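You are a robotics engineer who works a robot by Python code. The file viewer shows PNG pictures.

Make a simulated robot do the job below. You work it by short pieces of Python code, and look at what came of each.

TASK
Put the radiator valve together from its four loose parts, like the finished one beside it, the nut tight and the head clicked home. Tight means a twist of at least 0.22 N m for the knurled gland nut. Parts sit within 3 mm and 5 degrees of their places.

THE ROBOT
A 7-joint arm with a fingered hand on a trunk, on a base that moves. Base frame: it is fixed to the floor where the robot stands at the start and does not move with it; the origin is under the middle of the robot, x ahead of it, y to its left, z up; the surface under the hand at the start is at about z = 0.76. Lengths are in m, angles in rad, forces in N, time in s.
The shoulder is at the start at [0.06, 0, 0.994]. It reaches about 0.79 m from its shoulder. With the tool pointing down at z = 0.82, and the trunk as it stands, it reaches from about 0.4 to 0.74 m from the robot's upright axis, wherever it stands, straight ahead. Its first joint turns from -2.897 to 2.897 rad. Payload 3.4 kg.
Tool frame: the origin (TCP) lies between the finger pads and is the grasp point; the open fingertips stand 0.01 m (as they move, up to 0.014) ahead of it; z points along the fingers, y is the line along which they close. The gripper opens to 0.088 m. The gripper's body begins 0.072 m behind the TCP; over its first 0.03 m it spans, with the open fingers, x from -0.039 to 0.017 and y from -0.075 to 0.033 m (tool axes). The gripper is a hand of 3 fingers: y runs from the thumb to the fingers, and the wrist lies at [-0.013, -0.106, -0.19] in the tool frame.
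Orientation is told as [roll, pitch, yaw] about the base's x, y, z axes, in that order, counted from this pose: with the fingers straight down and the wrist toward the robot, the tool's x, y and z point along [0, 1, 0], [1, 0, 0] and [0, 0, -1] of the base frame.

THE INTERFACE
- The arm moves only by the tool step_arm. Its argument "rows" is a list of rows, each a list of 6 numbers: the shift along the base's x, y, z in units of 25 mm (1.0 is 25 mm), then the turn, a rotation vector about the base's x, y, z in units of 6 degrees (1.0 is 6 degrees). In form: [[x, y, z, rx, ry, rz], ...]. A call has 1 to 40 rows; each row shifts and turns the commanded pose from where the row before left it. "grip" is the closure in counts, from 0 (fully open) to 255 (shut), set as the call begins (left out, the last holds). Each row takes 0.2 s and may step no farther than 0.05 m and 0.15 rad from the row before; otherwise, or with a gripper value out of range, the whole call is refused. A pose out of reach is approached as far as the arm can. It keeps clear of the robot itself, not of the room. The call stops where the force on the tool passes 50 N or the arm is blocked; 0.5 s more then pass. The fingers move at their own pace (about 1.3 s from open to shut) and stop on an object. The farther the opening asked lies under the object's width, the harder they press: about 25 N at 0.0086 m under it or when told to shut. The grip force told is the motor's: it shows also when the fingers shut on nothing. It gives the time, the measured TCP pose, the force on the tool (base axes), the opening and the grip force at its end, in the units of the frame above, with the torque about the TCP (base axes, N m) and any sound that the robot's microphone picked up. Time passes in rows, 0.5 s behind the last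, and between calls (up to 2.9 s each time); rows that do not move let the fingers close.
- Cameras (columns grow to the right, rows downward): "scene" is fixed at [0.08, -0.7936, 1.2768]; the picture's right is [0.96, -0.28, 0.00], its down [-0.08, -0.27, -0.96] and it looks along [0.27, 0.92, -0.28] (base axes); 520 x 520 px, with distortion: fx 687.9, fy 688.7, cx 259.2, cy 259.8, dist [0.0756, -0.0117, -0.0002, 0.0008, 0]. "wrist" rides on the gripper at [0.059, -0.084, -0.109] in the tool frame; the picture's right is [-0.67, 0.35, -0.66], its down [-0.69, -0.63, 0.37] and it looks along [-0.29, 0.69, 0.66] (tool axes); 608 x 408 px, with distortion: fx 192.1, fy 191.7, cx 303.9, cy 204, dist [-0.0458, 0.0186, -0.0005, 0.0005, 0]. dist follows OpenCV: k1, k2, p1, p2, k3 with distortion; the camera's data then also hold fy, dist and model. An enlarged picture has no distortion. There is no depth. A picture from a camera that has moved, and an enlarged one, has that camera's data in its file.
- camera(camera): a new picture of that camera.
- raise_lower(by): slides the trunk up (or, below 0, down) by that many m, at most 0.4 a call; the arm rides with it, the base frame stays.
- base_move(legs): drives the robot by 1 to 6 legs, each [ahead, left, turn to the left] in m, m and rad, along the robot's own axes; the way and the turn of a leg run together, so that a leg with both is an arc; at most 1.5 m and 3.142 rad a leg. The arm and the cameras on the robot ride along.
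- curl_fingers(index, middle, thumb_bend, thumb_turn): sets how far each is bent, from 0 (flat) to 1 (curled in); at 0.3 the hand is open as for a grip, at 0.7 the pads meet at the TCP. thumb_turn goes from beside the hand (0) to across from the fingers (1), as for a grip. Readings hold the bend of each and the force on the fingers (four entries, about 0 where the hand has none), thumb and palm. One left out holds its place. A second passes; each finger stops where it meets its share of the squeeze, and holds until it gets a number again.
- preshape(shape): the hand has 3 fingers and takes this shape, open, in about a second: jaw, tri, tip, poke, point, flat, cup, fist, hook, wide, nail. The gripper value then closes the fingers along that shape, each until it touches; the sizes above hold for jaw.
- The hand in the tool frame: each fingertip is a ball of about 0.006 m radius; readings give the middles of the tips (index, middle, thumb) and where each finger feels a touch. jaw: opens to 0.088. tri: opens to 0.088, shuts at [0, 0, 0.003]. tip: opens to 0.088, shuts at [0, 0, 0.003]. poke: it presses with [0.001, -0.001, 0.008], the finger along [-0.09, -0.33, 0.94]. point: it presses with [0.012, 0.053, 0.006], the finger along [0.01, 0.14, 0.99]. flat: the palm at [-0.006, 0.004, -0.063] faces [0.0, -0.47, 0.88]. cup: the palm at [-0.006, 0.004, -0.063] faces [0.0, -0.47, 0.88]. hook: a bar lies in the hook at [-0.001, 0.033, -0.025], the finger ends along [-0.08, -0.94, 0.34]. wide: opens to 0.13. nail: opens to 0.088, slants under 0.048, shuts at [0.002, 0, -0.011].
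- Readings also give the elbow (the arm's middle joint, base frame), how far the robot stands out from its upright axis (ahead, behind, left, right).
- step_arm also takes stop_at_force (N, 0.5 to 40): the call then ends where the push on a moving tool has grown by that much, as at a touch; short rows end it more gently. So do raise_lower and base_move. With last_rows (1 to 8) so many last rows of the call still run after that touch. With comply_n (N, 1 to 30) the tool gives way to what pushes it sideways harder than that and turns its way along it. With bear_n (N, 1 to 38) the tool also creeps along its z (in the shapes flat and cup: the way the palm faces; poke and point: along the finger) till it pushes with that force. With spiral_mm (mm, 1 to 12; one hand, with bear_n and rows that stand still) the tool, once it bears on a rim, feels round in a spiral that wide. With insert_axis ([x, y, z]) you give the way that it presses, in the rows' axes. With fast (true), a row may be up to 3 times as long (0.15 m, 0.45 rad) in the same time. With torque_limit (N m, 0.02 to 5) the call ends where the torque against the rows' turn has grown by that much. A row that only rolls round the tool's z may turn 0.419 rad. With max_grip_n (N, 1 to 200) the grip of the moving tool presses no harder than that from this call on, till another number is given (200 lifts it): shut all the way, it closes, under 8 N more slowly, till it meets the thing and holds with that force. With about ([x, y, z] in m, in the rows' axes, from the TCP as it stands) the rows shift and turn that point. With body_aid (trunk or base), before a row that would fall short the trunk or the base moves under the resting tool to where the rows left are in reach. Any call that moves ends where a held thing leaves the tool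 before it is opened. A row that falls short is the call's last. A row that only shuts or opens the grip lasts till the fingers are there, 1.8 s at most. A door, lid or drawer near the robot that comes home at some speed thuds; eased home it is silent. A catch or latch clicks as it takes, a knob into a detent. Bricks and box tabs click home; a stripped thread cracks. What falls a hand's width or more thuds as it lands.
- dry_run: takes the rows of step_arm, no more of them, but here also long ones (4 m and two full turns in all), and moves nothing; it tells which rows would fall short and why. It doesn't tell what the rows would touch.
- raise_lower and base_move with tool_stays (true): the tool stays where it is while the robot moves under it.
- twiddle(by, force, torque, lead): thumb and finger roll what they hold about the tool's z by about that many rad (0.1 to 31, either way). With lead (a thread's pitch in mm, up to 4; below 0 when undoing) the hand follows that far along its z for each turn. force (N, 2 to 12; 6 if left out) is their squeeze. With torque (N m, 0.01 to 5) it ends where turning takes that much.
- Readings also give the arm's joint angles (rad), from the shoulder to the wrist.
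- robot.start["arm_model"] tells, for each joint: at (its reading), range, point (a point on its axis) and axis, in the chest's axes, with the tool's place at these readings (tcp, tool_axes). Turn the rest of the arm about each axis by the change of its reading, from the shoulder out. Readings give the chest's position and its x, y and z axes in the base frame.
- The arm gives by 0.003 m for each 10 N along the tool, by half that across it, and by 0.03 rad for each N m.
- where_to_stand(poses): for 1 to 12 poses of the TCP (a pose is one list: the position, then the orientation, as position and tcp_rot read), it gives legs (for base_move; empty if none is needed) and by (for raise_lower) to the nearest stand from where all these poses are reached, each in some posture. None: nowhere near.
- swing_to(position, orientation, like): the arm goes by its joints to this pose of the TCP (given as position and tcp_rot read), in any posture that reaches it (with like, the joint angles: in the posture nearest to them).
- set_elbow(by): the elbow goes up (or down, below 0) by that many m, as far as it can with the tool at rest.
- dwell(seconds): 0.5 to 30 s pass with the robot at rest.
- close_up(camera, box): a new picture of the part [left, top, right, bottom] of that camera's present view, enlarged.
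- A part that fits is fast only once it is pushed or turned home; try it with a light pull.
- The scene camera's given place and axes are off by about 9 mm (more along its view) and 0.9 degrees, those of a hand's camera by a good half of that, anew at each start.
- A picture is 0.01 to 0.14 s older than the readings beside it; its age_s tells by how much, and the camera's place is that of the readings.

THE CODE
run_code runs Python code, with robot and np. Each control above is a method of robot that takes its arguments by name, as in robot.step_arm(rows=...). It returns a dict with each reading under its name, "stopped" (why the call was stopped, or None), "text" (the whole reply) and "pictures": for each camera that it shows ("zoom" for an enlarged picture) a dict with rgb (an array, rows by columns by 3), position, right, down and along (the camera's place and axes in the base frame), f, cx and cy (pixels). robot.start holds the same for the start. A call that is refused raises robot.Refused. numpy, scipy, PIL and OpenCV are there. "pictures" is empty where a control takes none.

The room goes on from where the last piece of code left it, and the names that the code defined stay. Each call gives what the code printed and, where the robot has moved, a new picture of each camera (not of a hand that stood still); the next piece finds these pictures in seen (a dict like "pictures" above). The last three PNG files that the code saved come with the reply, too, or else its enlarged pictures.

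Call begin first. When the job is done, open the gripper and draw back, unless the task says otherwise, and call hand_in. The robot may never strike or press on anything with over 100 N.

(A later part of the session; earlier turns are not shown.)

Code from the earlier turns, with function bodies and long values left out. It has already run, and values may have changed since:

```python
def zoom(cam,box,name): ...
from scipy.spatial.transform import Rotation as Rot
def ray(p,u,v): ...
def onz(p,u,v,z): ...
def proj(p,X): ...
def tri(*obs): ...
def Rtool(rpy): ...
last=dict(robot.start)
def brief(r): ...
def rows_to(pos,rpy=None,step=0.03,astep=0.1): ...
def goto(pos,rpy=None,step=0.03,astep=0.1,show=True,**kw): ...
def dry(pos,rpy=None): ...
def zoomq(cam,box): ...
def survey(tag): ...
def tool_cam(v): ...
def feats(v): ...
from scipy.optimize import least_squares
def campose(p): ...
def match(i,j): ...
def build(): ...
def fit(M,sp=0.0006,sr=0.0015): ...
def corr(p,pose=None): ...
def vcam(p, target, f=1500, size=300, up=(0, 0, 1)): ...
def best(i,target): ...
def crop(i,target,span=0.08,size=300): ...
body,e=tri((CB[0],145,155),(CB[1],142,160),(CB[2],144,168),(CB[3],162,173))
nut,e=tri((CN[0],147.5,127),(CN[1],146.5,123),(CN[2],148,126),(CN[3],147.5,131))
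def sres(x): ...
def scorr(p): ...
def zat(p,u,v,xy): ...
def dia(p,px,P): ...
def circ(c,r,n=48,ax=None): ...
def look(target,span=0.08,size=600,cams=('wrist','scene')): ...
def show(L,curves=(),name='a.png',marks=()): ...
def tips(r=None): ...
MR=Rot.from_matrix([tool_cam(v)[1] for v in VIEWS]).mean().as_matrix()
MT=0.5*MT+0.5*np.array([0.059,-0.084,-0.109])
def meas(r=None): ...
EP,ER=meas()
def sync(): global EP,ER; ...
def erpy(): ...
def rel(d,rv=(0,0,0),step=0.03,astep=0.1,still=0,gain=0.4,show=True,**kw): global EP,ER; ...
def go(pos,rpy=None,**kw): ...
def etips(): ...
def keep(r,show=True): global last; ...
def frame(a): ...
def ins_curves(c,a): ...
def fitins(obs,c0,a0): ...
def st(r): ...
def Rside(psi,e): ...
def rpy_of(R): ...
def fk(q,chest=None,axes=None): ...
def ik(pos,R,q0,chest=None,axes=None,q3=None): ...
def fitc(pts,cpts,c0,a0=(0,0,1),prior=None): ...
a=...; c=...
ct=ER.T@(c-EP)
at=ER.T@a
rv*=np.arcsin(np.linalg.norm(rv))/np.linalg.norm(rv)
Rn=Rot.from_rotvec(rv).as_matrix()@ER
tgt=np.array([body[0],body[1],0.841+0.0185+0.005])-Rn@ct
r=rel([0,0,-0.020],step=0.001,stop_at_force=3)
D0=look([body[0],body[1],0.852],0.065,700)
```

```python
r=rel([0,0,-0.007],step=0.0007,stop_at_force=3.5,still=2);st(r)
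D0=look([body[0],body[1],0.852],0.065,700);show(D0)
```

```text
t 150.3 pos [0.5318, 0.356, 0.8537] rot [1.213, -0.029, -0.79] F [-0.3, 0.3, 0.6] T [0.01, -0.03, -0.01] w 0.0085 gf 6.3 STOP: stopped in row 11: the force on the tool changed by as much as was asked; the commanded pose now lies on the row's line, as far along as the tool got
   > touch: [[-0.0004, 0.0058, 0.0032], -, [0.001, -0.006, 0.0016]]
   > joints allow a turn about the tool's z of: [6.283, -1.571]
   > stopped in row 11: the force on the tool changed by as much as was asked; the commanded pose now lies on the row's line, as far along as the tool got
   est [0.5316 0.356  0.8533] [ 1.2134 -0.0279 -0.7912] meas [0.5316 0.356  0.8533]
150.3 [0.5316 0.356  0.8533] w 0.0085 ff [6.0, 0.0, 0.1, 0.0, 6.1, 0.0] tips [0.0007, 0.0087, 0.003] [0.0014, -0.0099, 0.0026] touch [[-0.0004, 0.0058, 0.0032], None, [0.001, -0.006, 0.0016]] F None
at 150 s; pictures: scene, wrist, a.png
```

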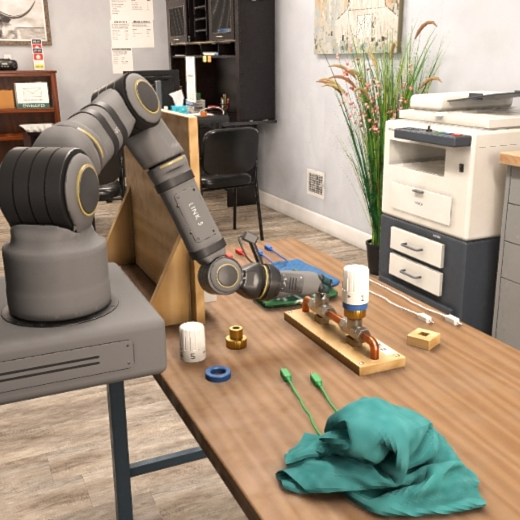

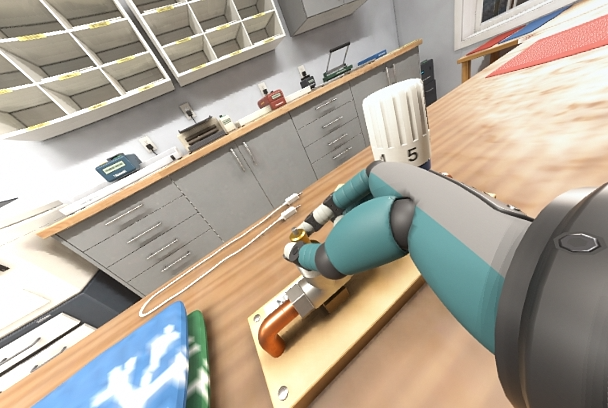

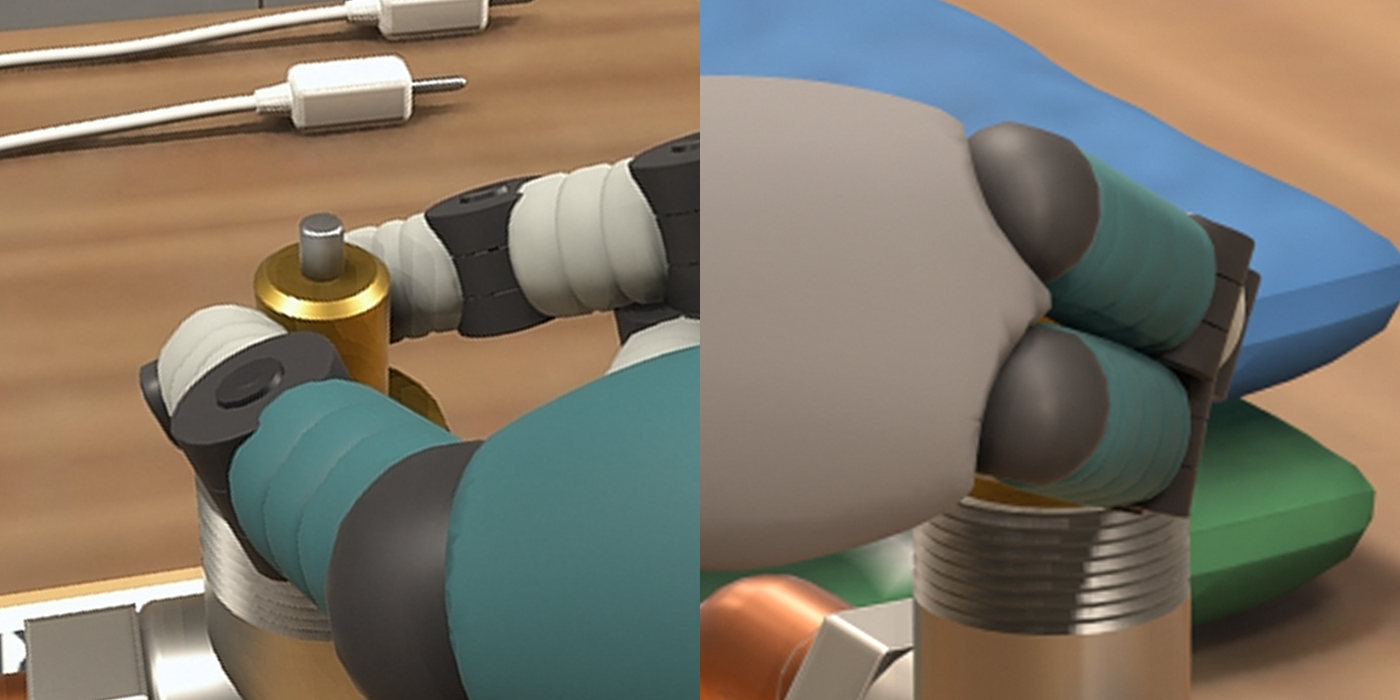

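```python
r=rel([0,0,0],still=4,grip=170,show=False);st(r)
r=rel([0,0,0.03],step=0.005,stop_at_force=4,show=False)
r=rel([-0.01,-0.005,0.04],step=0.015,show=False);print(r['elbow'])
D0=look([body[0],body[1],0.85],0.065,700);show(D0,ins_curves([body[0],body[1],0.8425],[0,0,1])[2:])
```

```text
152.5 [0.5317 0.3559 0.8533] w 0.0272 ff [0.1, 0.0, 0.0, 0.1, 0.1, 0.1] tips [0.0011, 0.0195, 0.004] [0.0006, -0.0216, 0.0034] touch None F [-0.14, 0.03, 0.18]
[0.1667, 0.3176, 1.2503]
at 155 s; pictures: scene, wrist, a.png
```

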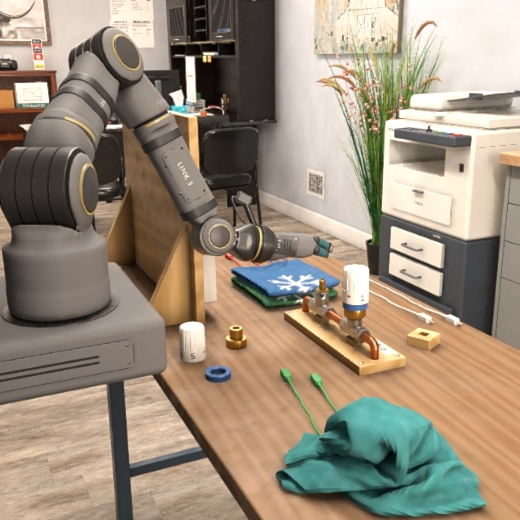

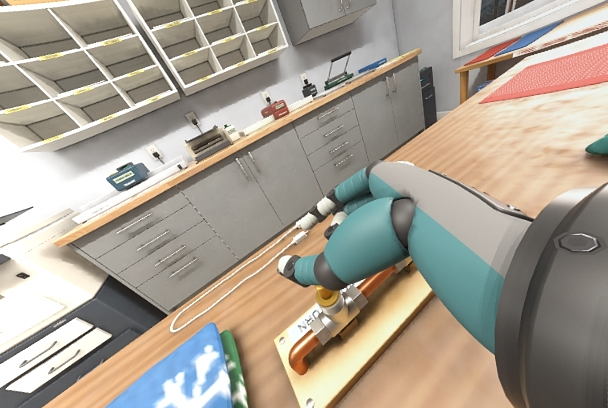

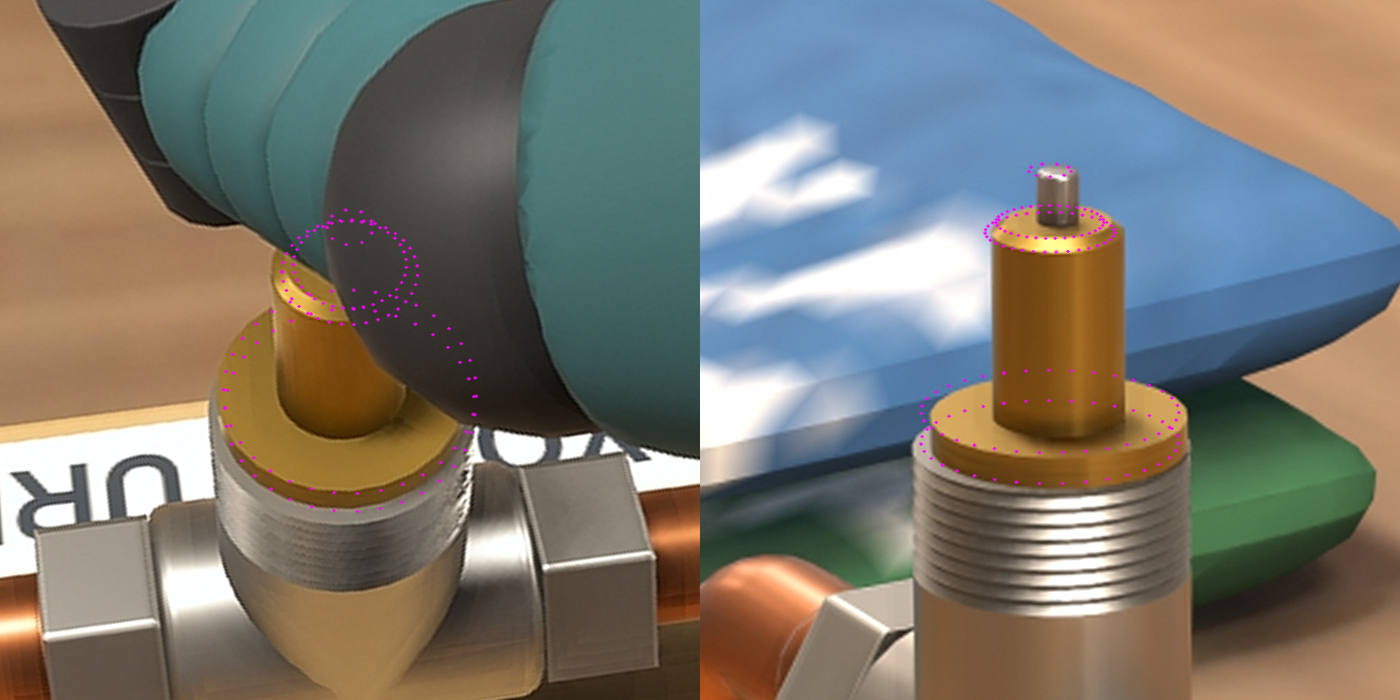

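```python
r=rel([0.0,-0.03,0.09],step=0.025,show=False)
r=keep(robot.base_move(legs=[[-0.05,-0.05,0]]));sync();print(r['robot x, y, heading'],r['elbow'],r['joint angles'])
q0=np.array(last['joint angles'])
pt=np.array([0.42,0.28,1.0]);q,P,e=ik(pt,Rtool([0,0,0.6]),[-0.6,0.3,0,1.8,0,0.8,0.3],None,None,0.0);print(q,e)
for s in np.linspace(0,1,7):
    P,Rr=fk(q0+(q-q0)*s);print(round(s,2),P[-1],rpy_of(Rr),'elbow',P[3],'wrist',P[5],'cam',P[-1]+Rr@MT)
```

```text
t 158.1 pos [0.4777, 0.2622, 1.0139] rot [1.214, -0.027, -0.794] F [0.0, -0.2, -0.2] T [-0.02, -0.01, 0.03] w 0.0272 gf 0.0 STOP: None
[-0.0332, 0.0537, 0.133] [0.0977, 0.1928, 1.3229] [-1.094, 0.483, -0.71, 2.34, 0.508, -0.791, 1.405]
[-0.2997  0.1717  0.      2.06    0.36    0.2882 -0.4812] 0.00013131023006322264
0.0 [0.4791 0.2631 1.0129] [ 1.2132 -0.0262 -0.793 ] elbow [0.0966 0.1935 1.3213] wrist [0.274  0.2117 1.0647] cam [0.3603 0.2674 1.1045]
0.17 [0.4759 0.2716 0.9842] [ 0.948  -0.0841 -0.6694] elbow [0.1058 0.1764 1.3274] wrist [0.2864 0.2156 1.0754] cam [0.3693 0.2868 1.0888]
0.33 [0.4672 0.2801 0.9673] [ 0.7064 -0.1124 -0.4809] elbow [0.1112 0.1589 1.3334] wrist [0.299  0.2182 1.0907] cam [0.3692 0.3022 1.0788]
0.5 [0.4555 0.2867 0.9619] [ 0.493  -0.1123 -0.2466] elbow [0.1129 0.1417 1.339 ] wrist [0.3113 0.2189 1.1102] cam [0.3612 0.311  1.0761]
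0.67 [0.4429 0.2894 0.967 ] [ 0.3078 -0.0906  0.0184] elbow [0.1111 0.1254 1.3443] wrist [0.3228 0.2177 1.1337] cam [0.3478 0.3111 1.081 ]
0.83 [0.4308 0.2872 0.9804] [ 0.1456 -0.0531  0.3032] elbow [0.106  0.1107 1.3491] wrist [0.3325 0.2145 1.1605] cam [0.3321 0.3012 1.0926]
1.0 [0.42 0.28 1.  ] [-0.   0.   0.6] elbow [0.0981 0.0983 1.3535] wrist [0.3398 0.2098 1.1898] cam [0.3172 0.2816 1.1093]
at 158 s; pictures: scene, wrist
```

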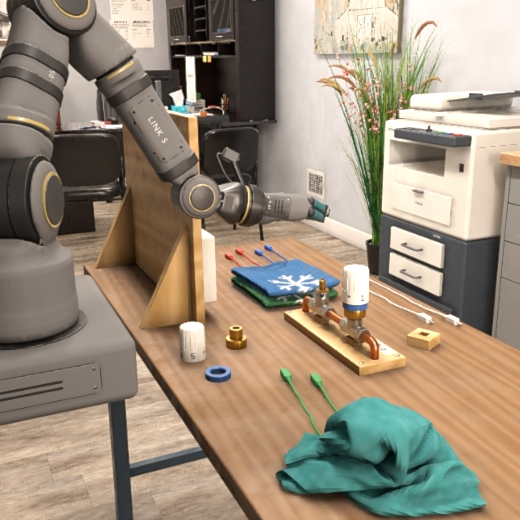

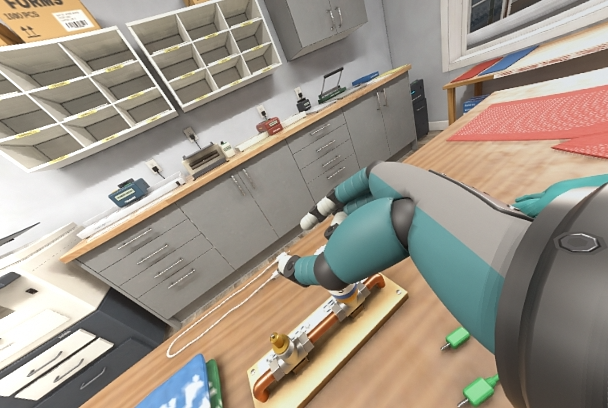

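```python
r=keep(robot.swing_to(position=[0.42,0.28,1.0],orientation=[0,0,0.6],like=[float(x) for x in q]));sync();print(r['joint angles'])
ch=np.array(last['chest position'])
for cz in (0.99,0.92,0.86):
    for name,p,y in [('nut',[0.36,0.335,0.772],0.5),('ring',[0.301,0.2226,0.77],0.5),('head',[0.275,0.309,0.80],0.8),('valve',[0.531,0.354,0.845],0.3),('valve hi',[0.531,0.354,0.95],0.3)]:
        qq,P,e=ik(np.array(p),Rtool([0,0,y]),q,[ch[0],ch[1],cz],None,0.0);print(cz,name,qq.round(2),'elbow',P[3].round(3),'wrist',P[5].round(3),round(e,3))
```

```text
t 160.4 pos [0.4199, 0.2797, 1.0008] rot [0.0, 0.0, 0.598] F [-1.2, 0.3, 0.4] T [0.02, 0.03, -0.01] w 0.0272 gf 0.0 STOP: None
[-0.312, 0.175, -0.017, 2.056, 0.367, 0.293, -0.483]
0.99 nut [-0.57  0.42 -0.    2.2   0.81 -0.17 -0.64] elbow [0.132 0.154 1.214] wrist [0.273 0.273 0.962] 0.0
0.99 ring [-0.33  0.2   0.    2.56 -0.11 -0.2   0.08] elbow [0.103 0.104 1.239] wrist [0.236 0.171 0.964] 1.751
0.99 head [-0.58  0.11  0.    2.53 -0.35 -0.15  0.28] elbow [0.074 0.107 1.245] wrist [0.21  0.224 0.99 ] 0.0
0.99 valve [-0.41  0.69 -0.    1.43 -0.37  0.41  0.54] elbow [0.192 0.165 1.169] wrist [0.434 0.311 1.035] 0.0
0.99 valve hi [-0.41  0.56 -0.    1.3  -0.24  0.67  0.38] elbow [0.17  0.152 1.193] wrist [0.434 0.311 1.14 ] 0.0
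0.92 nut [-0.57  0.21 -0.    2.19 -0.86  0.16  1.02] elbow [0.094 0.122 1.168] wrist [0.273 0.273 0.962] 0.001
0.92 ring [-0.34 -0.11  0.    2.56  0.18  0.11 -0.21] elbow [0.031 0.068 1.183] wrist [0.233 0.17  0.967] 1.524
0.92 head [-0.58 -0.14  0.    2.49  0.33  0.16 -0.4 ] elbow [0.025 0.063 1.183] wrist [0.21  0.224 0.99 ] 0.0
0.92 valve [-0.41  0.59 -0.    1.36 -0.27  0.58  0.42] elbow [0.176 0.155 1.118] wrist [0.434 0.311 1.035] 0.0
0.92 valve hi [-0.41  0.53 -0.    1.1  -0.19  0.88  0.32] elbow [0.166 0.149 1.127] wrist [0.434 0.311 1.14 ] 0.0
0.86 nut [-0.57  0.06 -0.    2.14 -0.39  0.32  0.53] elbow [0.066 0.099 1.118] wrist [0.273 0.273 0.962] 0.0
0.86 ring [-0.34 -0.36  0.    2.56  0.06  0.31 -0.08] elbow [-0.025  0.039  1.116] wrist [0.217 0.162 0.961] 0.226
0.86 head [-0.58 -0.29  0.    2.4   0.13  0.39 -0.19] elbow [-0.005  0.038  1.12 ] wrist [0.21  0.224 0.99 ] 0.0
0.86 valve [-0.41  0.54 -0.    1.24 -0.22  0.74  0.36] elbow [0.167 0.15  1.066] wrist [0.434 0.311 1.035] 0.0
0.86 valve hi [-0.41  0.59 -0.    0.83 -0.16  1.1   0.27] elbow [0.175 0.155 1.058] wrist [0.434 0.311 1.14 ] 0.0
at 160 s; pictures: scene, wrist
```

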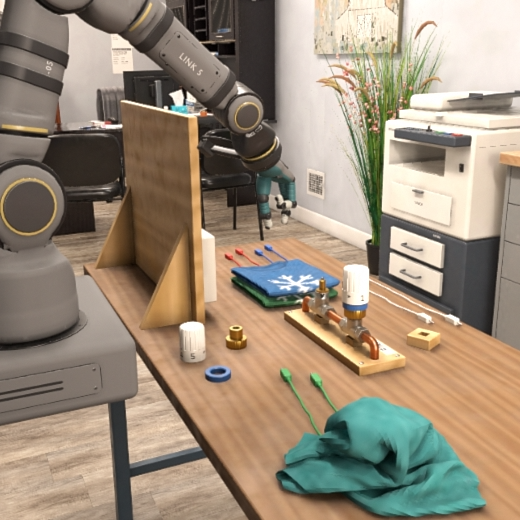

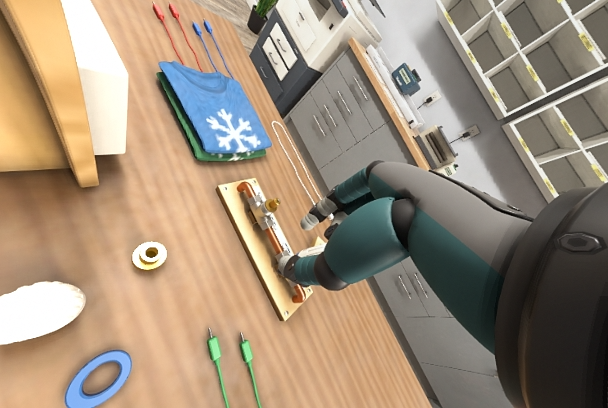

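```python
r=keep(robot.raise_lower(by=-0.245,tool_stays=True));print(r['chest position'],r['joint angles'])
r=keep(robot.base_move(legs=[[-0.03,0,0]],tool_stays=True));sync();print(r['robot x, y, heading'],r['elbow'],r['joint angles'])
keep(robot.preshape(shape='tri'),False)
Y=0.6
dry([nut[0],nut[1],0.772],[0,0,Y])
r=go([nut[0],nut[1],0.88],[0,0,Y],grip=90,show=False)
r=go([nut[0],nut[1],0.815],[0,0,Y],step=0.012,stop_at_force=4);print(r['joint angles'])
NUT=[(0.0,0.019),(0.015,0.019),(0.015,0.012),(0.034,0.012),(0.034,0.0068)]
def curves(model,c,a=(0,0,1)):
    A=frame(a);return [circ(np.array(c)+s*A[:,2],r,40,A) for s,r in model]
D0=look([nut[0],nut[1],0.79],0.09);show(D0,curves(NUT,[nut[0],nut[1],0.7595]),marks=list(etips()))
```

```text
t 164.7 pos [0.4202, 0.2797, 1.0006] rot [0.003, 0.002, 0.595] F [0.1, 0.0, 0.2] T [-0.03, -0.03, -0.01] w 0.0272 gf 0.1 STOP: None
[-0.0333, 0.0577, 0.8584] [-0.323, 0.028, -0.024, 1.419, 0.115, 1.059, -0.187]
t 166.1 pos [0.4197, 0.2798, 1.0003] rot [0.003, 0.004, 0.595] F [0.2, -0.2, -0.2] T [0.0, 0.0, 0.02] w 0.0272 gf 0.1 STOP: None
[-0.0596, 0.0551, 0.134] [0.0622, 0.0892, 1.1108] [-0.305, 0.148, -0.033, 1.278, 0.136, 1.086, -0.213]
every row is in reach
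fingertips at the last pose, as now bent (base frame): [[0.395, 0.368, 0.769], [0.403, 0.356, 0.769], [0.319, 0.307, 0.771]]
t 172.1 pos [0.3596, 0.3332, 0.8146] rot [0.001, 0.002, 0.595] F [0.3, -0.6, -0.3] T [0.01, -0.01, 0.01] w 0.0576 gf 0.1 STOP: None
   > joints allow a turn about the tool's z of: [0.0, 0.0]
   est [0.3603 0.334  0.815 ] [0.0007 0.0012 0.5981] meas [0.3602 0.3327 0.8149]
[-0.422, 0.089, 0.065, 1.953, -0.04, 0.457, 0.054]
at 172 s; pictures: scene, wrist, a.png
```

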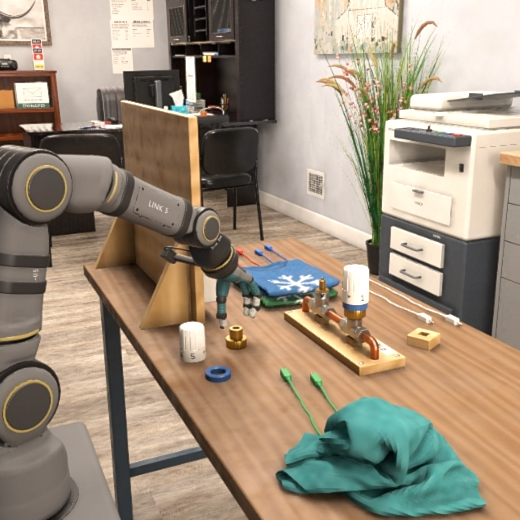

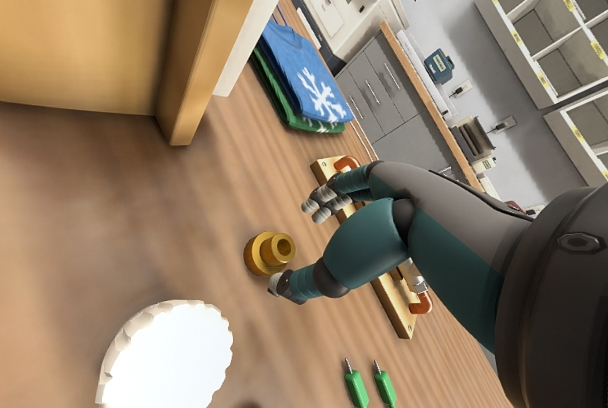

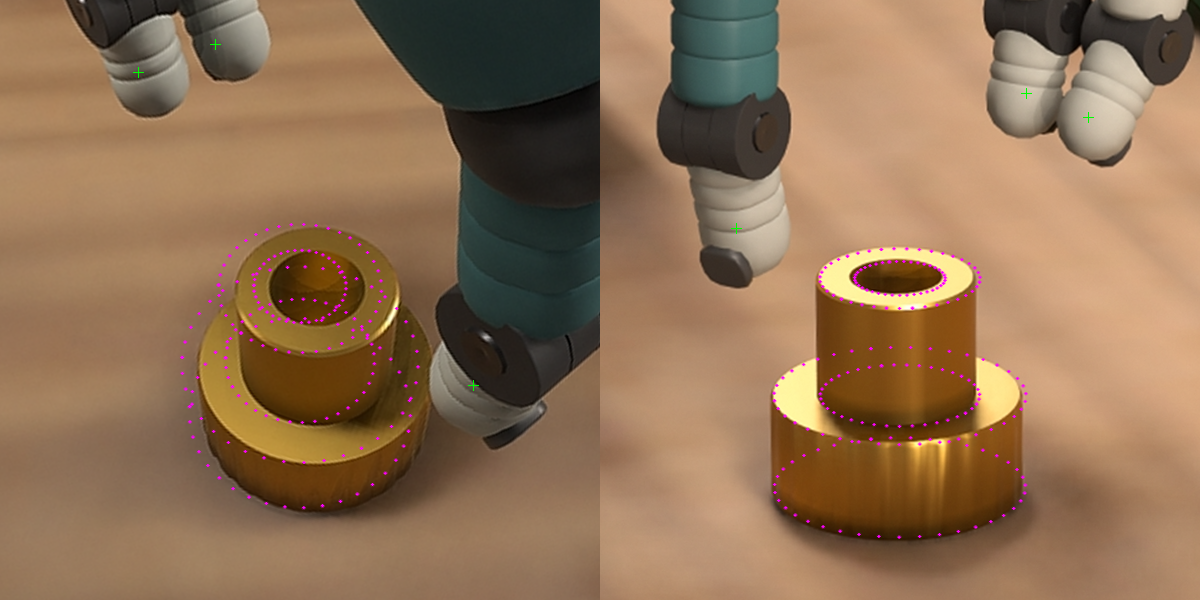

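```python
def camtcp():
    p=last.get('pictures',{}).get('wrist') or robot.camera(camera='wrist')['pictures']['wrist']
    o,R=campose(p);return o-Rot.from_matrix(R@MR.T).as_matrix()@MT
ct_=camtcp();o=onz(D0[0],317,290,0.7935+ct_[2]-EP[2])-ct_;print(o)
r=rel([o[0],o[1],-0.02],step=0.01,show=False,gain=0.2)
r=rel([0,0,0.7725-EP[2]],step=0.004,stop_at_force=3,gain=0.2)
D0=look([nut[0],nut[1],0.778],0.09);show(D0,marks=list(etips()))
```

```text
[-0.0011 -0.0002 -0.0215]
t 175.1 pos [0.3588, 0.3347, 0.7709] rot [-0.001, 0.0, 0.604] F [0.6, -0.4, -0.1] T [-0.01, 0.02, 0.03] w 0.0576 gf 0.0 STOP: None
   > joints allow a turn about the tool's z of: [0.0, 0.0]
   est [0.3593 0.334  0.7725] [0.0005 0.0016 0.6   ] meas [0.3589 0.335  0.7725]
at 175 s; pictures: scene, wrist, a.png
```

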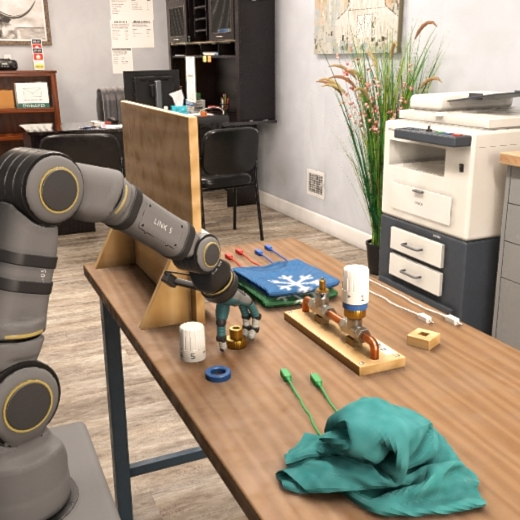

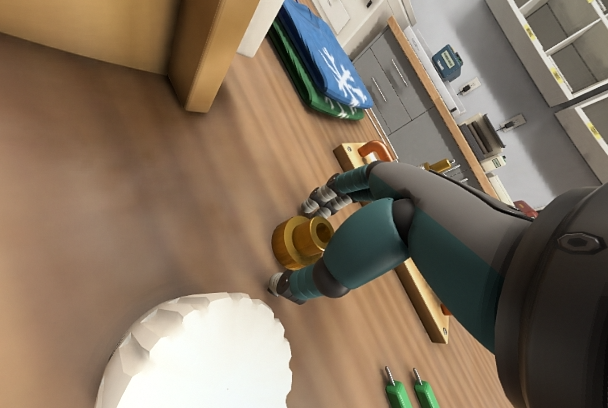

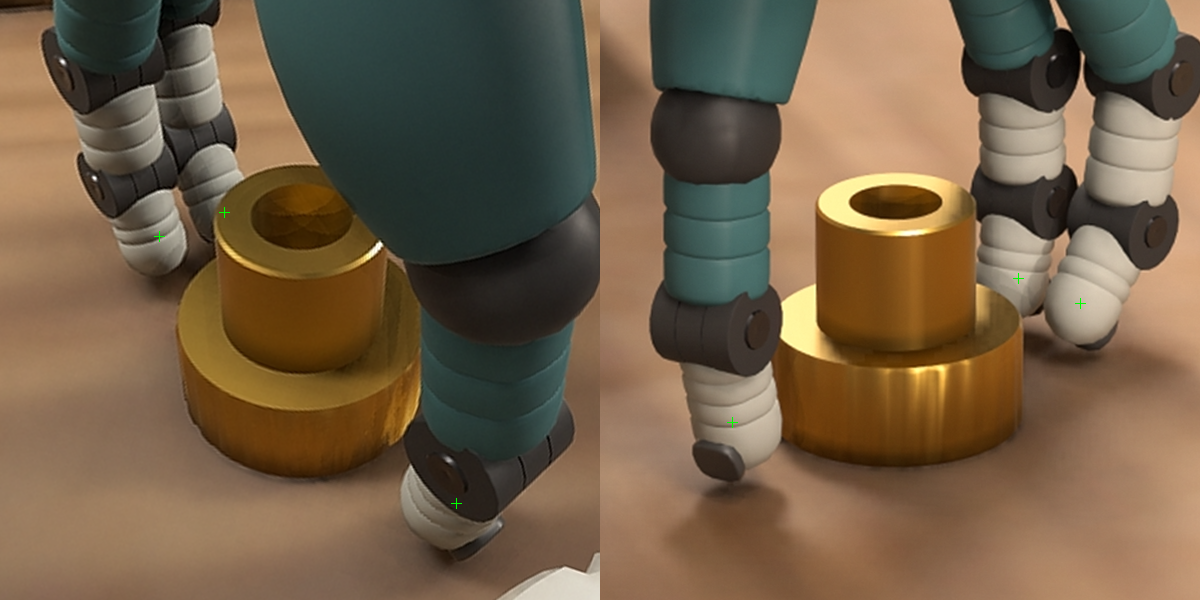

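```python
r=rel([0,0,-0.001],show=False,gain=0.2)
r=rel([0,0,0],still=4,grip=255,max_grip_n=8,show=False,gain=0.2);st(r)
r=rel([0,0,0.010],step=0.002,show=False,gain=0.2);st(r)
K0=look([nut[0],nut[1],0.787],0.08,500)
r=keep(robot.dwell(seconds=8),False);st(r)
K1=look([nut[0],nut[1],0.787],0.08,500);show([K0[1],K1[1],K1[0]])
```

```text
177.4 [0.3594 0.3341 0.7715] w 0.0324 ff [3.8, 3.2, 0.1, 0.0, 6.7, 0.0] tips [0.0063, 0.0209, 0.0035] [-0.0004, -0.0236, 0.0023] touch [[0.0064, 0.0172, 0.0023], [-0.006, 0.0171, 0.0025], [0.0008, -0.0178, 0.0026]] F [0.17, 0.04, -0.12]
178.9 [0.3595 0.3341 0.7814] w 0.0325 ff [3.7, 3.2, 0.0, 0.0, 6.7, 0.1] tips [0.0063, 0.0209, 0.0035] [-0.0004, -0.0236, 0.0023] touch [[0.0072, 0.0175, 0.0033], [-0.0058, 0.0168, 0.0036], [0.0006, -0.0192, 0.002]] F None
186.9 [0.3595 0.3341 0.7814] w 0.0325 ff [3.7, 3.2, 0.0, 0.1, 6.7, 0.1] tips [0.0063, 0.0209, 0.0035] [-0.0004, -0.0236, 0.0023] touch [[0.0073, 0.0174, 0.0033], [-0.0062, 0.017, 0.003], [0.0009, -0.019, 0.0018]] F [-0.08, 0.06, -1.4]
at 187 s; pictures: scene, wrist, a.png
```

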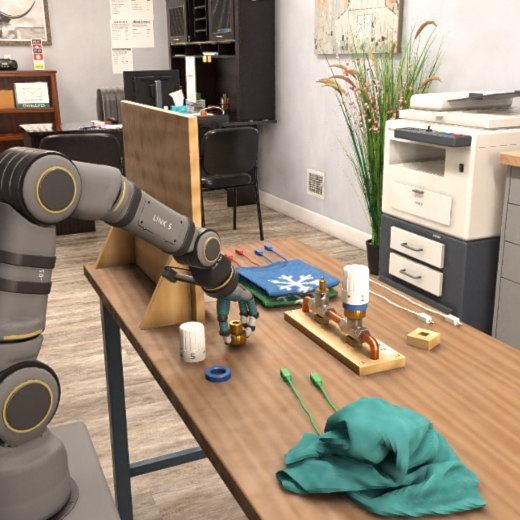

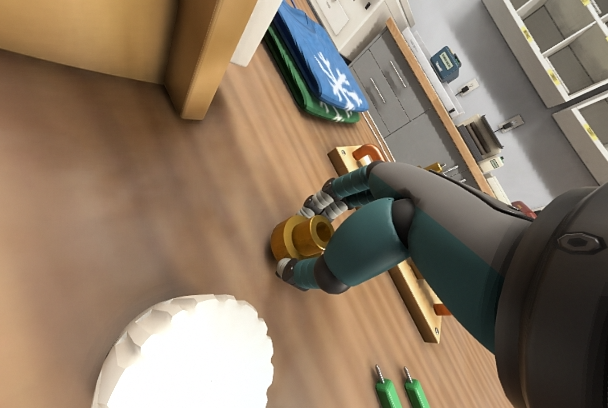

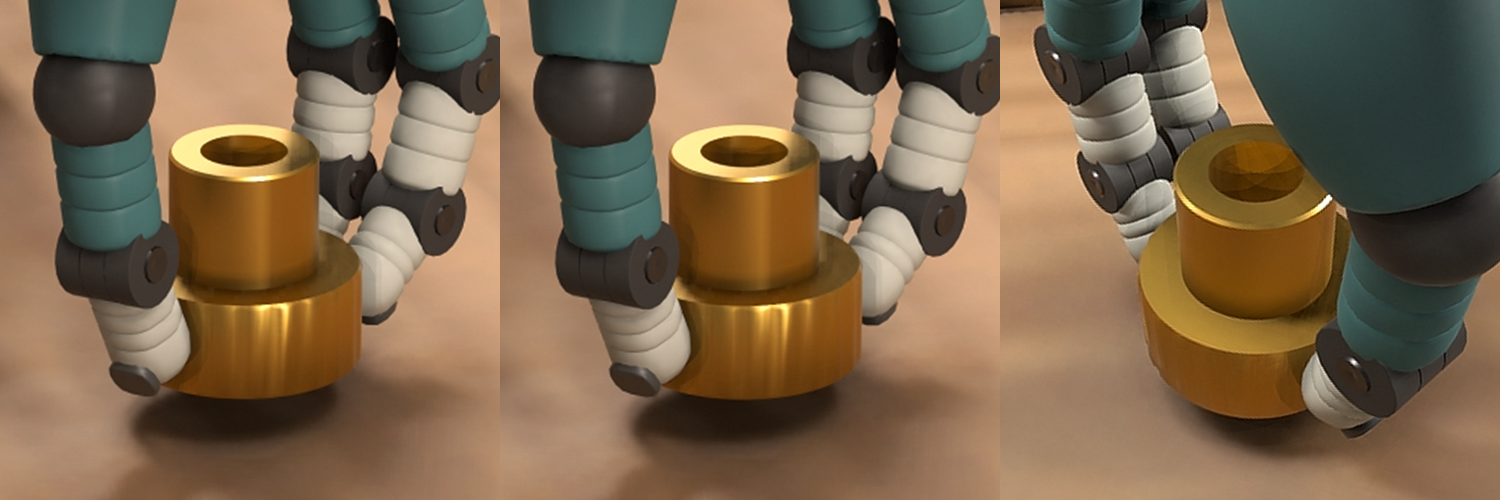

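```python
def chain(*moves):
    for p,rpy,kw in moves:
        r=go(p,rpy,show=False,**kw)
        if r['stopped']: return r
    return r
Y=0.3
r=chain(([0.37,0.335,0.86],[0,0,0.6],dict(step=0.01)),([0.46,0.345,0.905],[0,0,0.4],dict(step=0.012)),([body[0],body[1],0.905],[0,0,Y],dict(step=0.012)),([body[0],body[1],0.885],[0,0,Y],dict(step=0.005,stop_at_force=3)))
st(r);print(r['joint angles'],r['elbow'])
D0=look([body[0],body[1],0.87],0.09,700);show(D0,curves(NUT,EP+[0,0,-0.012])+[circ(body,0.013)])
```

```text
194.4 [0.5311 0.3541 0.8855] w 0.0325 ff [3.8, 3.1, 0.1, 0.0, 6.6, 0.1] tips [0.0063, 0.0209, 0.0035] [-0.0004, -0.0236, 0.0023] touch [[0.0072, 0.0168, 0.0033], [-0.0055, 0.0162, 0.0028], [0.0007, -0.0186, 0.0018]] F None
[-0.396, 0.693, -0.023, 0.862, -0.143, 0.955, 0.267] [0.161, 0.1557, 1.0373]
at 194 s; pictures: scene, wrist, a.png
```

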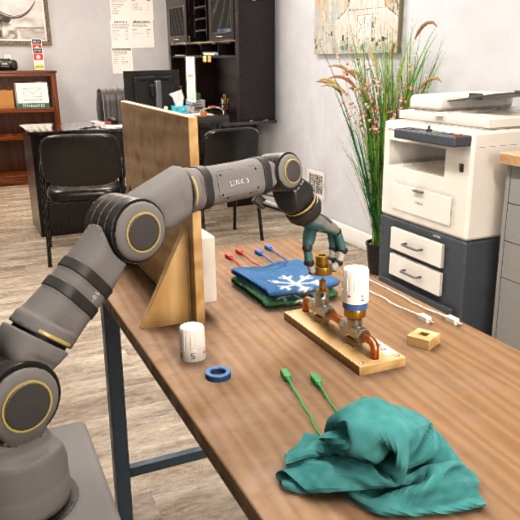

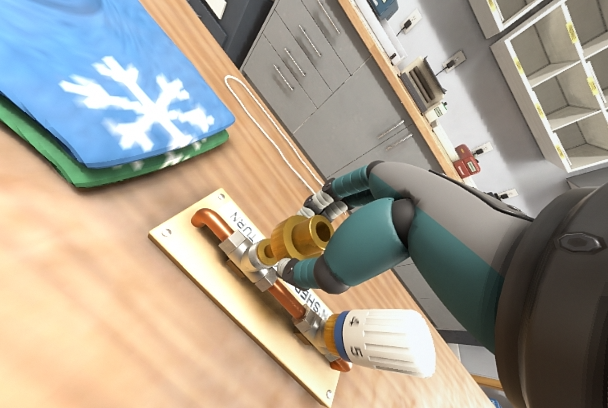

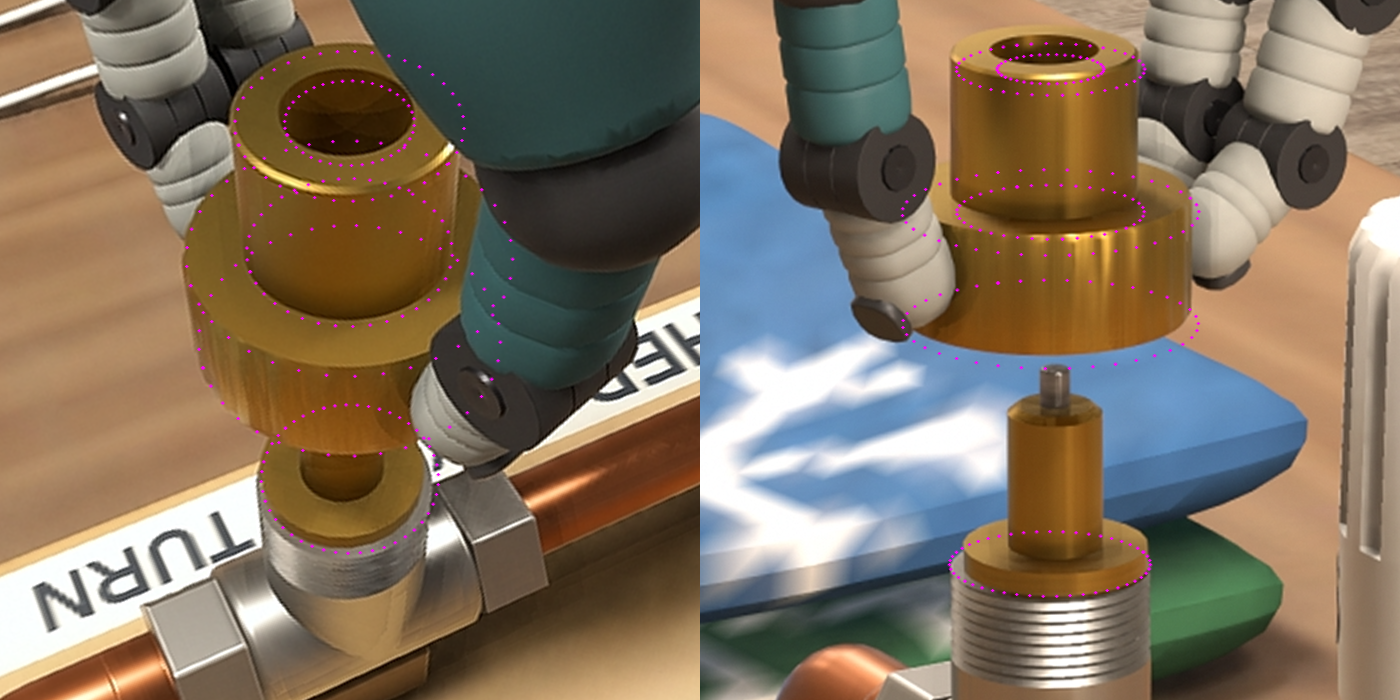

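```python
r=rel([0.0009,-0.0003,-0.012],step=0.003,stop_at_force=3,gain=0.2,show=False)
r=rel([0,0,-0.030],step=0.001,stop_at_force=3,gain=0.2);st(r)
D0=look([body[0],body[1],0.852],0.08,700);show(D0,curves(NUT,[body[0],body[1],0.840]))
```

```text
t 202.1 pos [0.5318, 0.3531, 0.8482] rot [0.002, -0.002, 0.293] F [1.6, 1.1, 1.1] T [0.02, -0.05, 0.0] w 0.0295 gf 8.1 STOP: stopped in row 29: the force on the tool changed by as much as was asked; the commanded pose now lies on the row's line, as far along as the tool got
   > touch: [[0.006, 0.0173, 0.0036], [-0.0057, 0.0159, 0.0022], [0.0008, -0.0186, 0.004]]
   > joints allow a turn about the tool's z of: [0.698, -0.873]
   > stopped in row 29: the force on the tool changed by as much as was asked; the commanded pose now lies on the row's line, as far along as the tool got
   est [0.5325 0.3544 0.8485] [ 0.0032 -0.003   0.2943] meas [0.5325 0.3544 0.8485]
202.1 [0.5325 0.3544 0.8485] w 0.0295 ff [5.0, 3.9, 0.1, 0.0, 6.4, 0.0] tips [0.0063, 0.0209, 0.0035] [0.0013, -0.0244, 0.0026] touch [[0.006, 0.0173, 0.0036], [-0.0057, 0.0159, 0.0022], [0.0008, -0.0186, 0.004]] F None
at 202 s; pictures: scene, wrist, a.png
```

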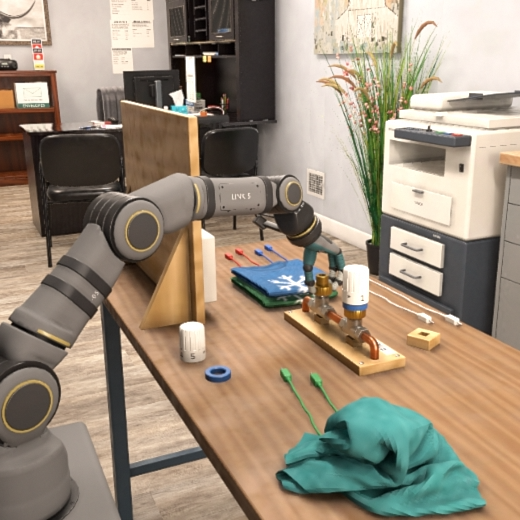

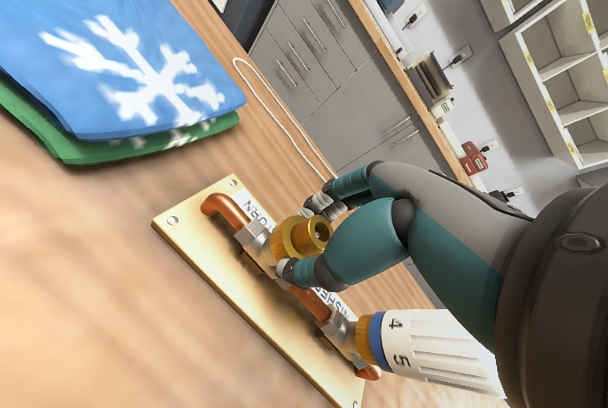

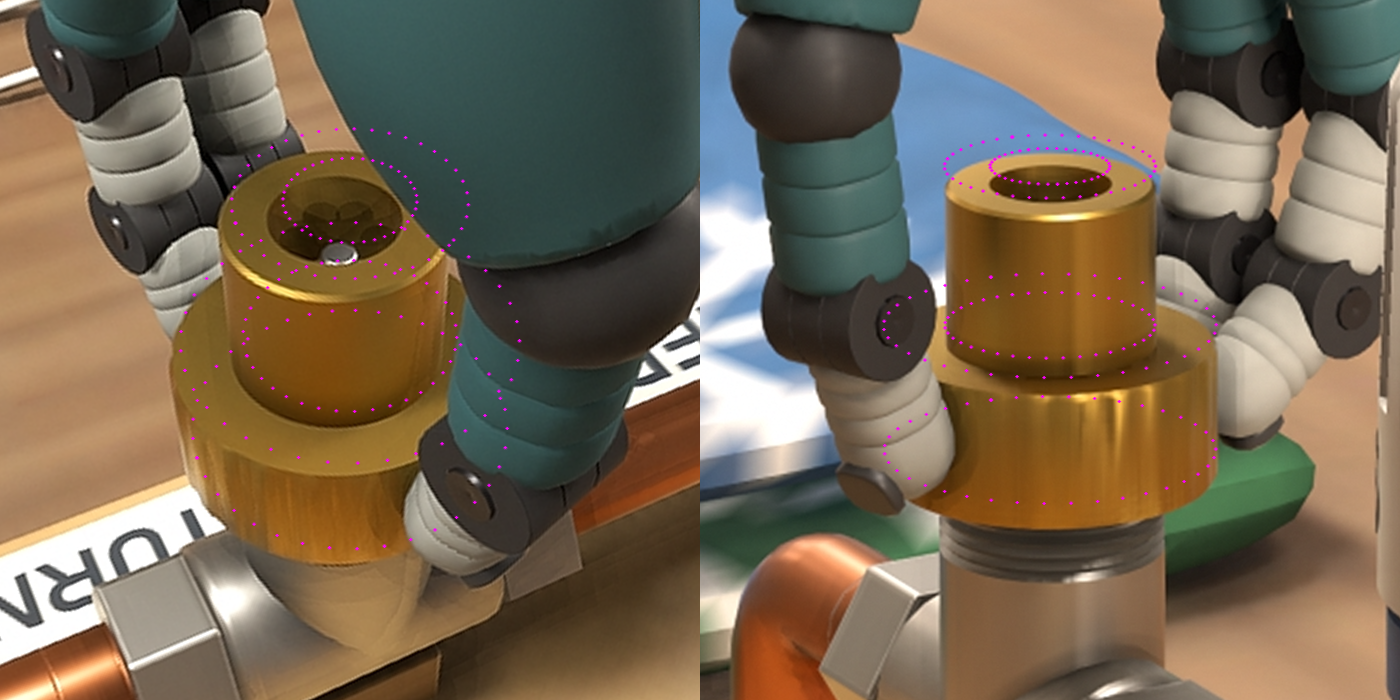

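```python
r=rel([-0.0007,0,0],still=4,grip=100,show=False,gain=0.3)
r=rel([0,0,0.045],step=0.009,show=False,gain=0.3,stop_at_force=4)
N0=look([body[0],body[1],0.85],0.06,600)
keep(robot.preshape(shape='tip'),False)
r=rel([0,0,0],still=3,grip=100,show=False);print(r['gripper_width'],r['fingertips'])
show(N0,curves(NUT,[body[0],body[1],0.8373]))
```

```text
0.0548 [[-0.0006, 0.033, 0.0033], [-0.0084, -0.0029, -0.04], [0.0004, -0.0342, 0.0029]]
at 210 s; pictures: scene, wrist, a.png
```

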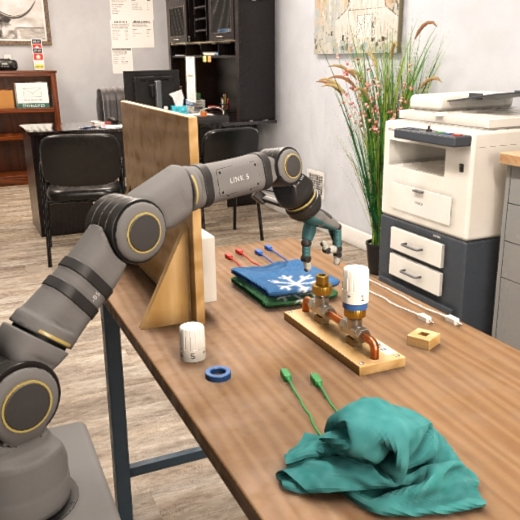

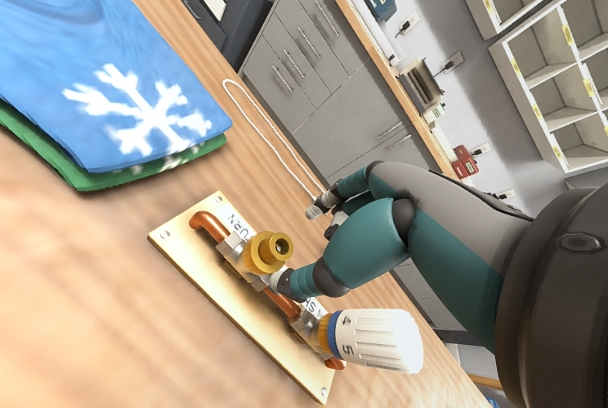

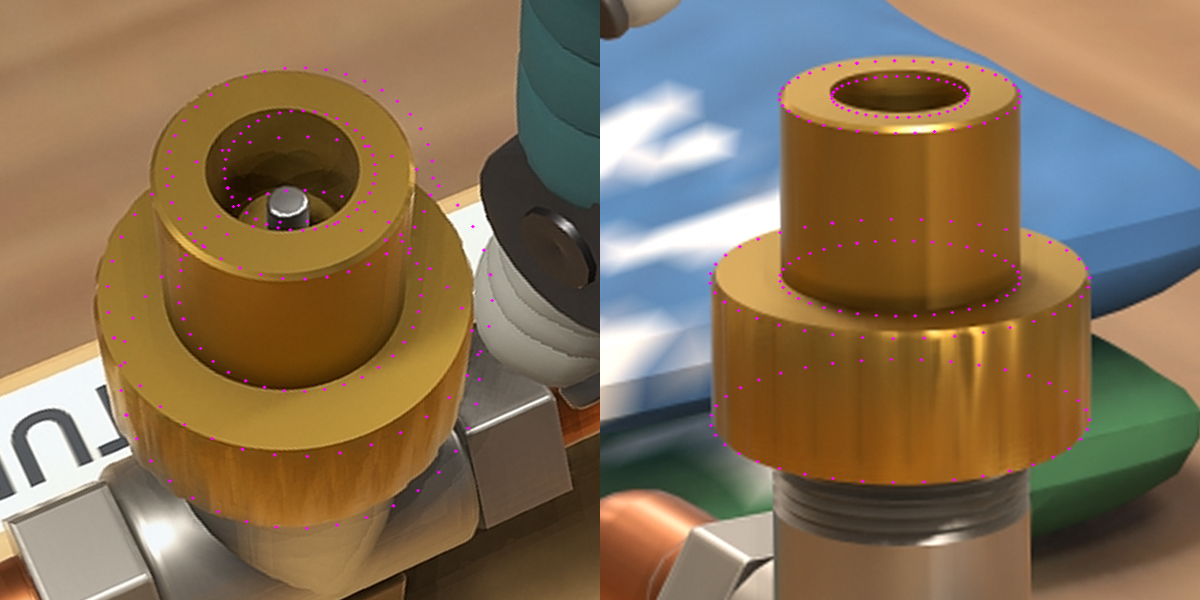

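```python
B=np.array([0.5314,0.3551])
r=go([B[0]+0.0004,B[1],0.862],[0,0,Y],step=0.008,stop_at_force=3,gain=0.25,show=False)
r=go([B[0]+0.0004,B[1],0.8498],[0,0,Y],step=0.003,stop_at_force=3,gain=0.25)
ct_=camtcp();N0=look([B[0],B[1],0.857],0.08,700);show(N0,curves(NUT,[ct_[0],ct_[1],ct_[2]-0.0125]),marks=list(etips()))
```

```text
t 213.0 pos [0.5315, 0.3545, 0.8515] rot [-0.005, 0.0, 0.302] F [-0.7, -0.6, 1.6] T [0.05, -0.01, 0.02] w 0.0548 gf 0.1 STOP: None
   > touch: [-, [-0.0065, 0.009, -0.0199], -]
   > joints allow a turn about the tool's z of: [0.698, -0.873]
   est [0.5319 0.3551 0.8501] [-0.0014  0.0001  0.3008] meas [0.532  0.355  0.8511]
at 213 s; pictures: scene, wrist, a.png
```

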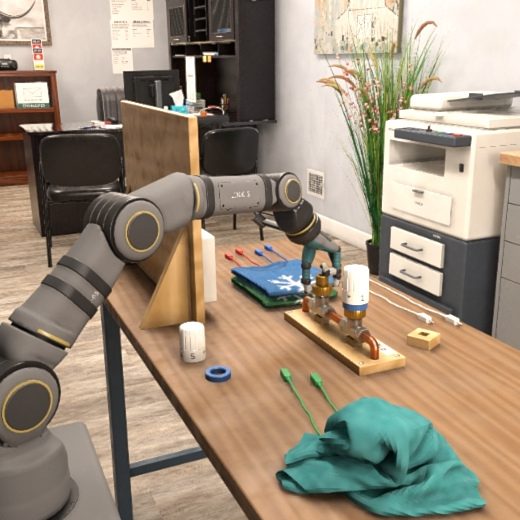

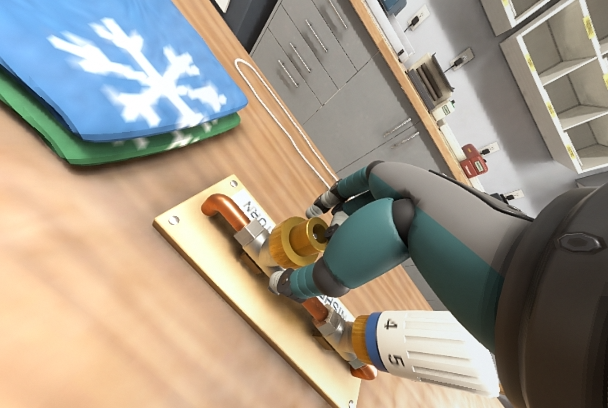

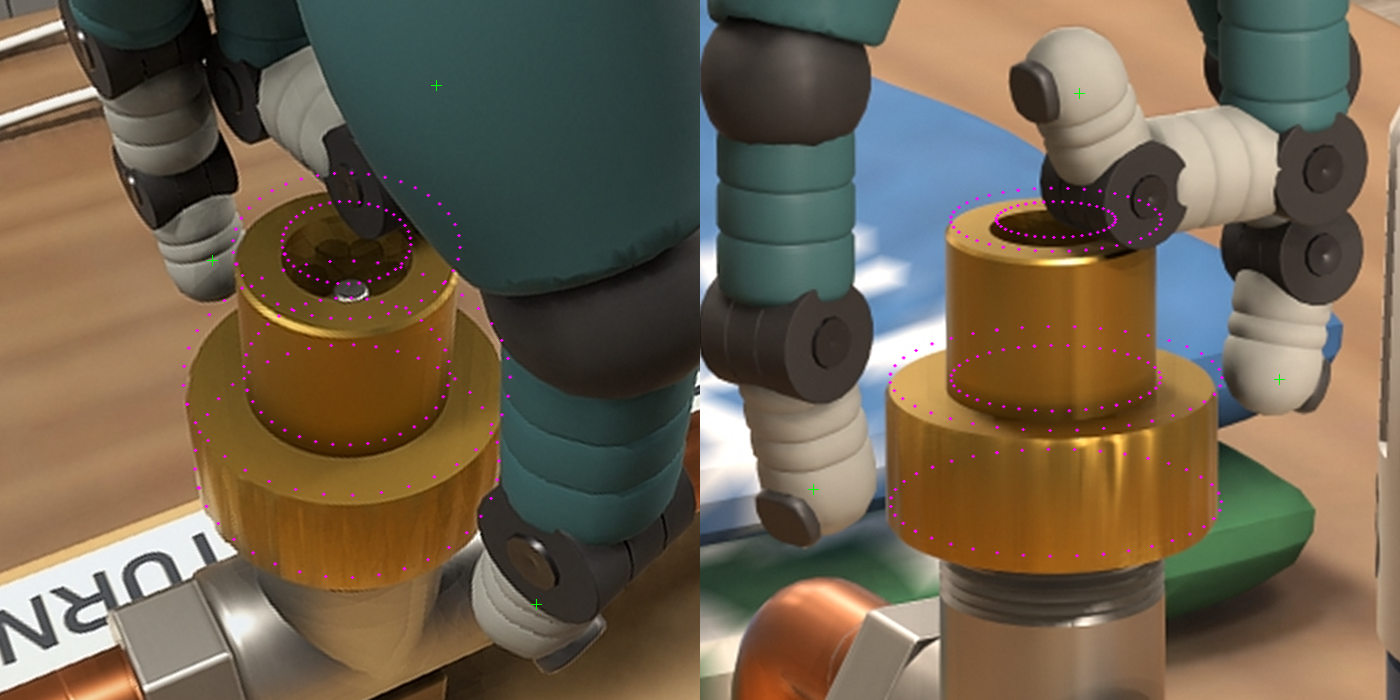

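```python
r=rel([-0.0003,0,0.016],step=0.004,gain=0.25,show=False)
r=rel([0,0,0],still=3,grip=160,gain=0.25,show=False);print(r['gripper_width'])
S0=look([B[0],B[1],0.85],0.06,600,cams=('scene',))
r=keep(robot.twiddle(by=6.28,force=5,torque=0.12,lead=1.5));sync();print(EP)
S1=look([B[0],B[1],0.85],0.06,600)
show([S0[0],S1[1],S1[0]],curves(NUT,[body[0],body[1],0.8373]))
```

```text
0.0322
t 238.7 pos [0.5307, 0.3554, 0.864] rot [-0.005, 0.002, 0.302] F [-1.1, 0.5, 0.6] T [0.0, -0.01, 0.03] w 0.0213 gf 0.1 STOP: None
   > mean force: [0.02, -0.27, 0.13]
   > fingers rolled: 6.248
   > strokes: 10
[0.531  0.3547 0.8643]
at 239 s; pictures: scene, wrist, a.png
```

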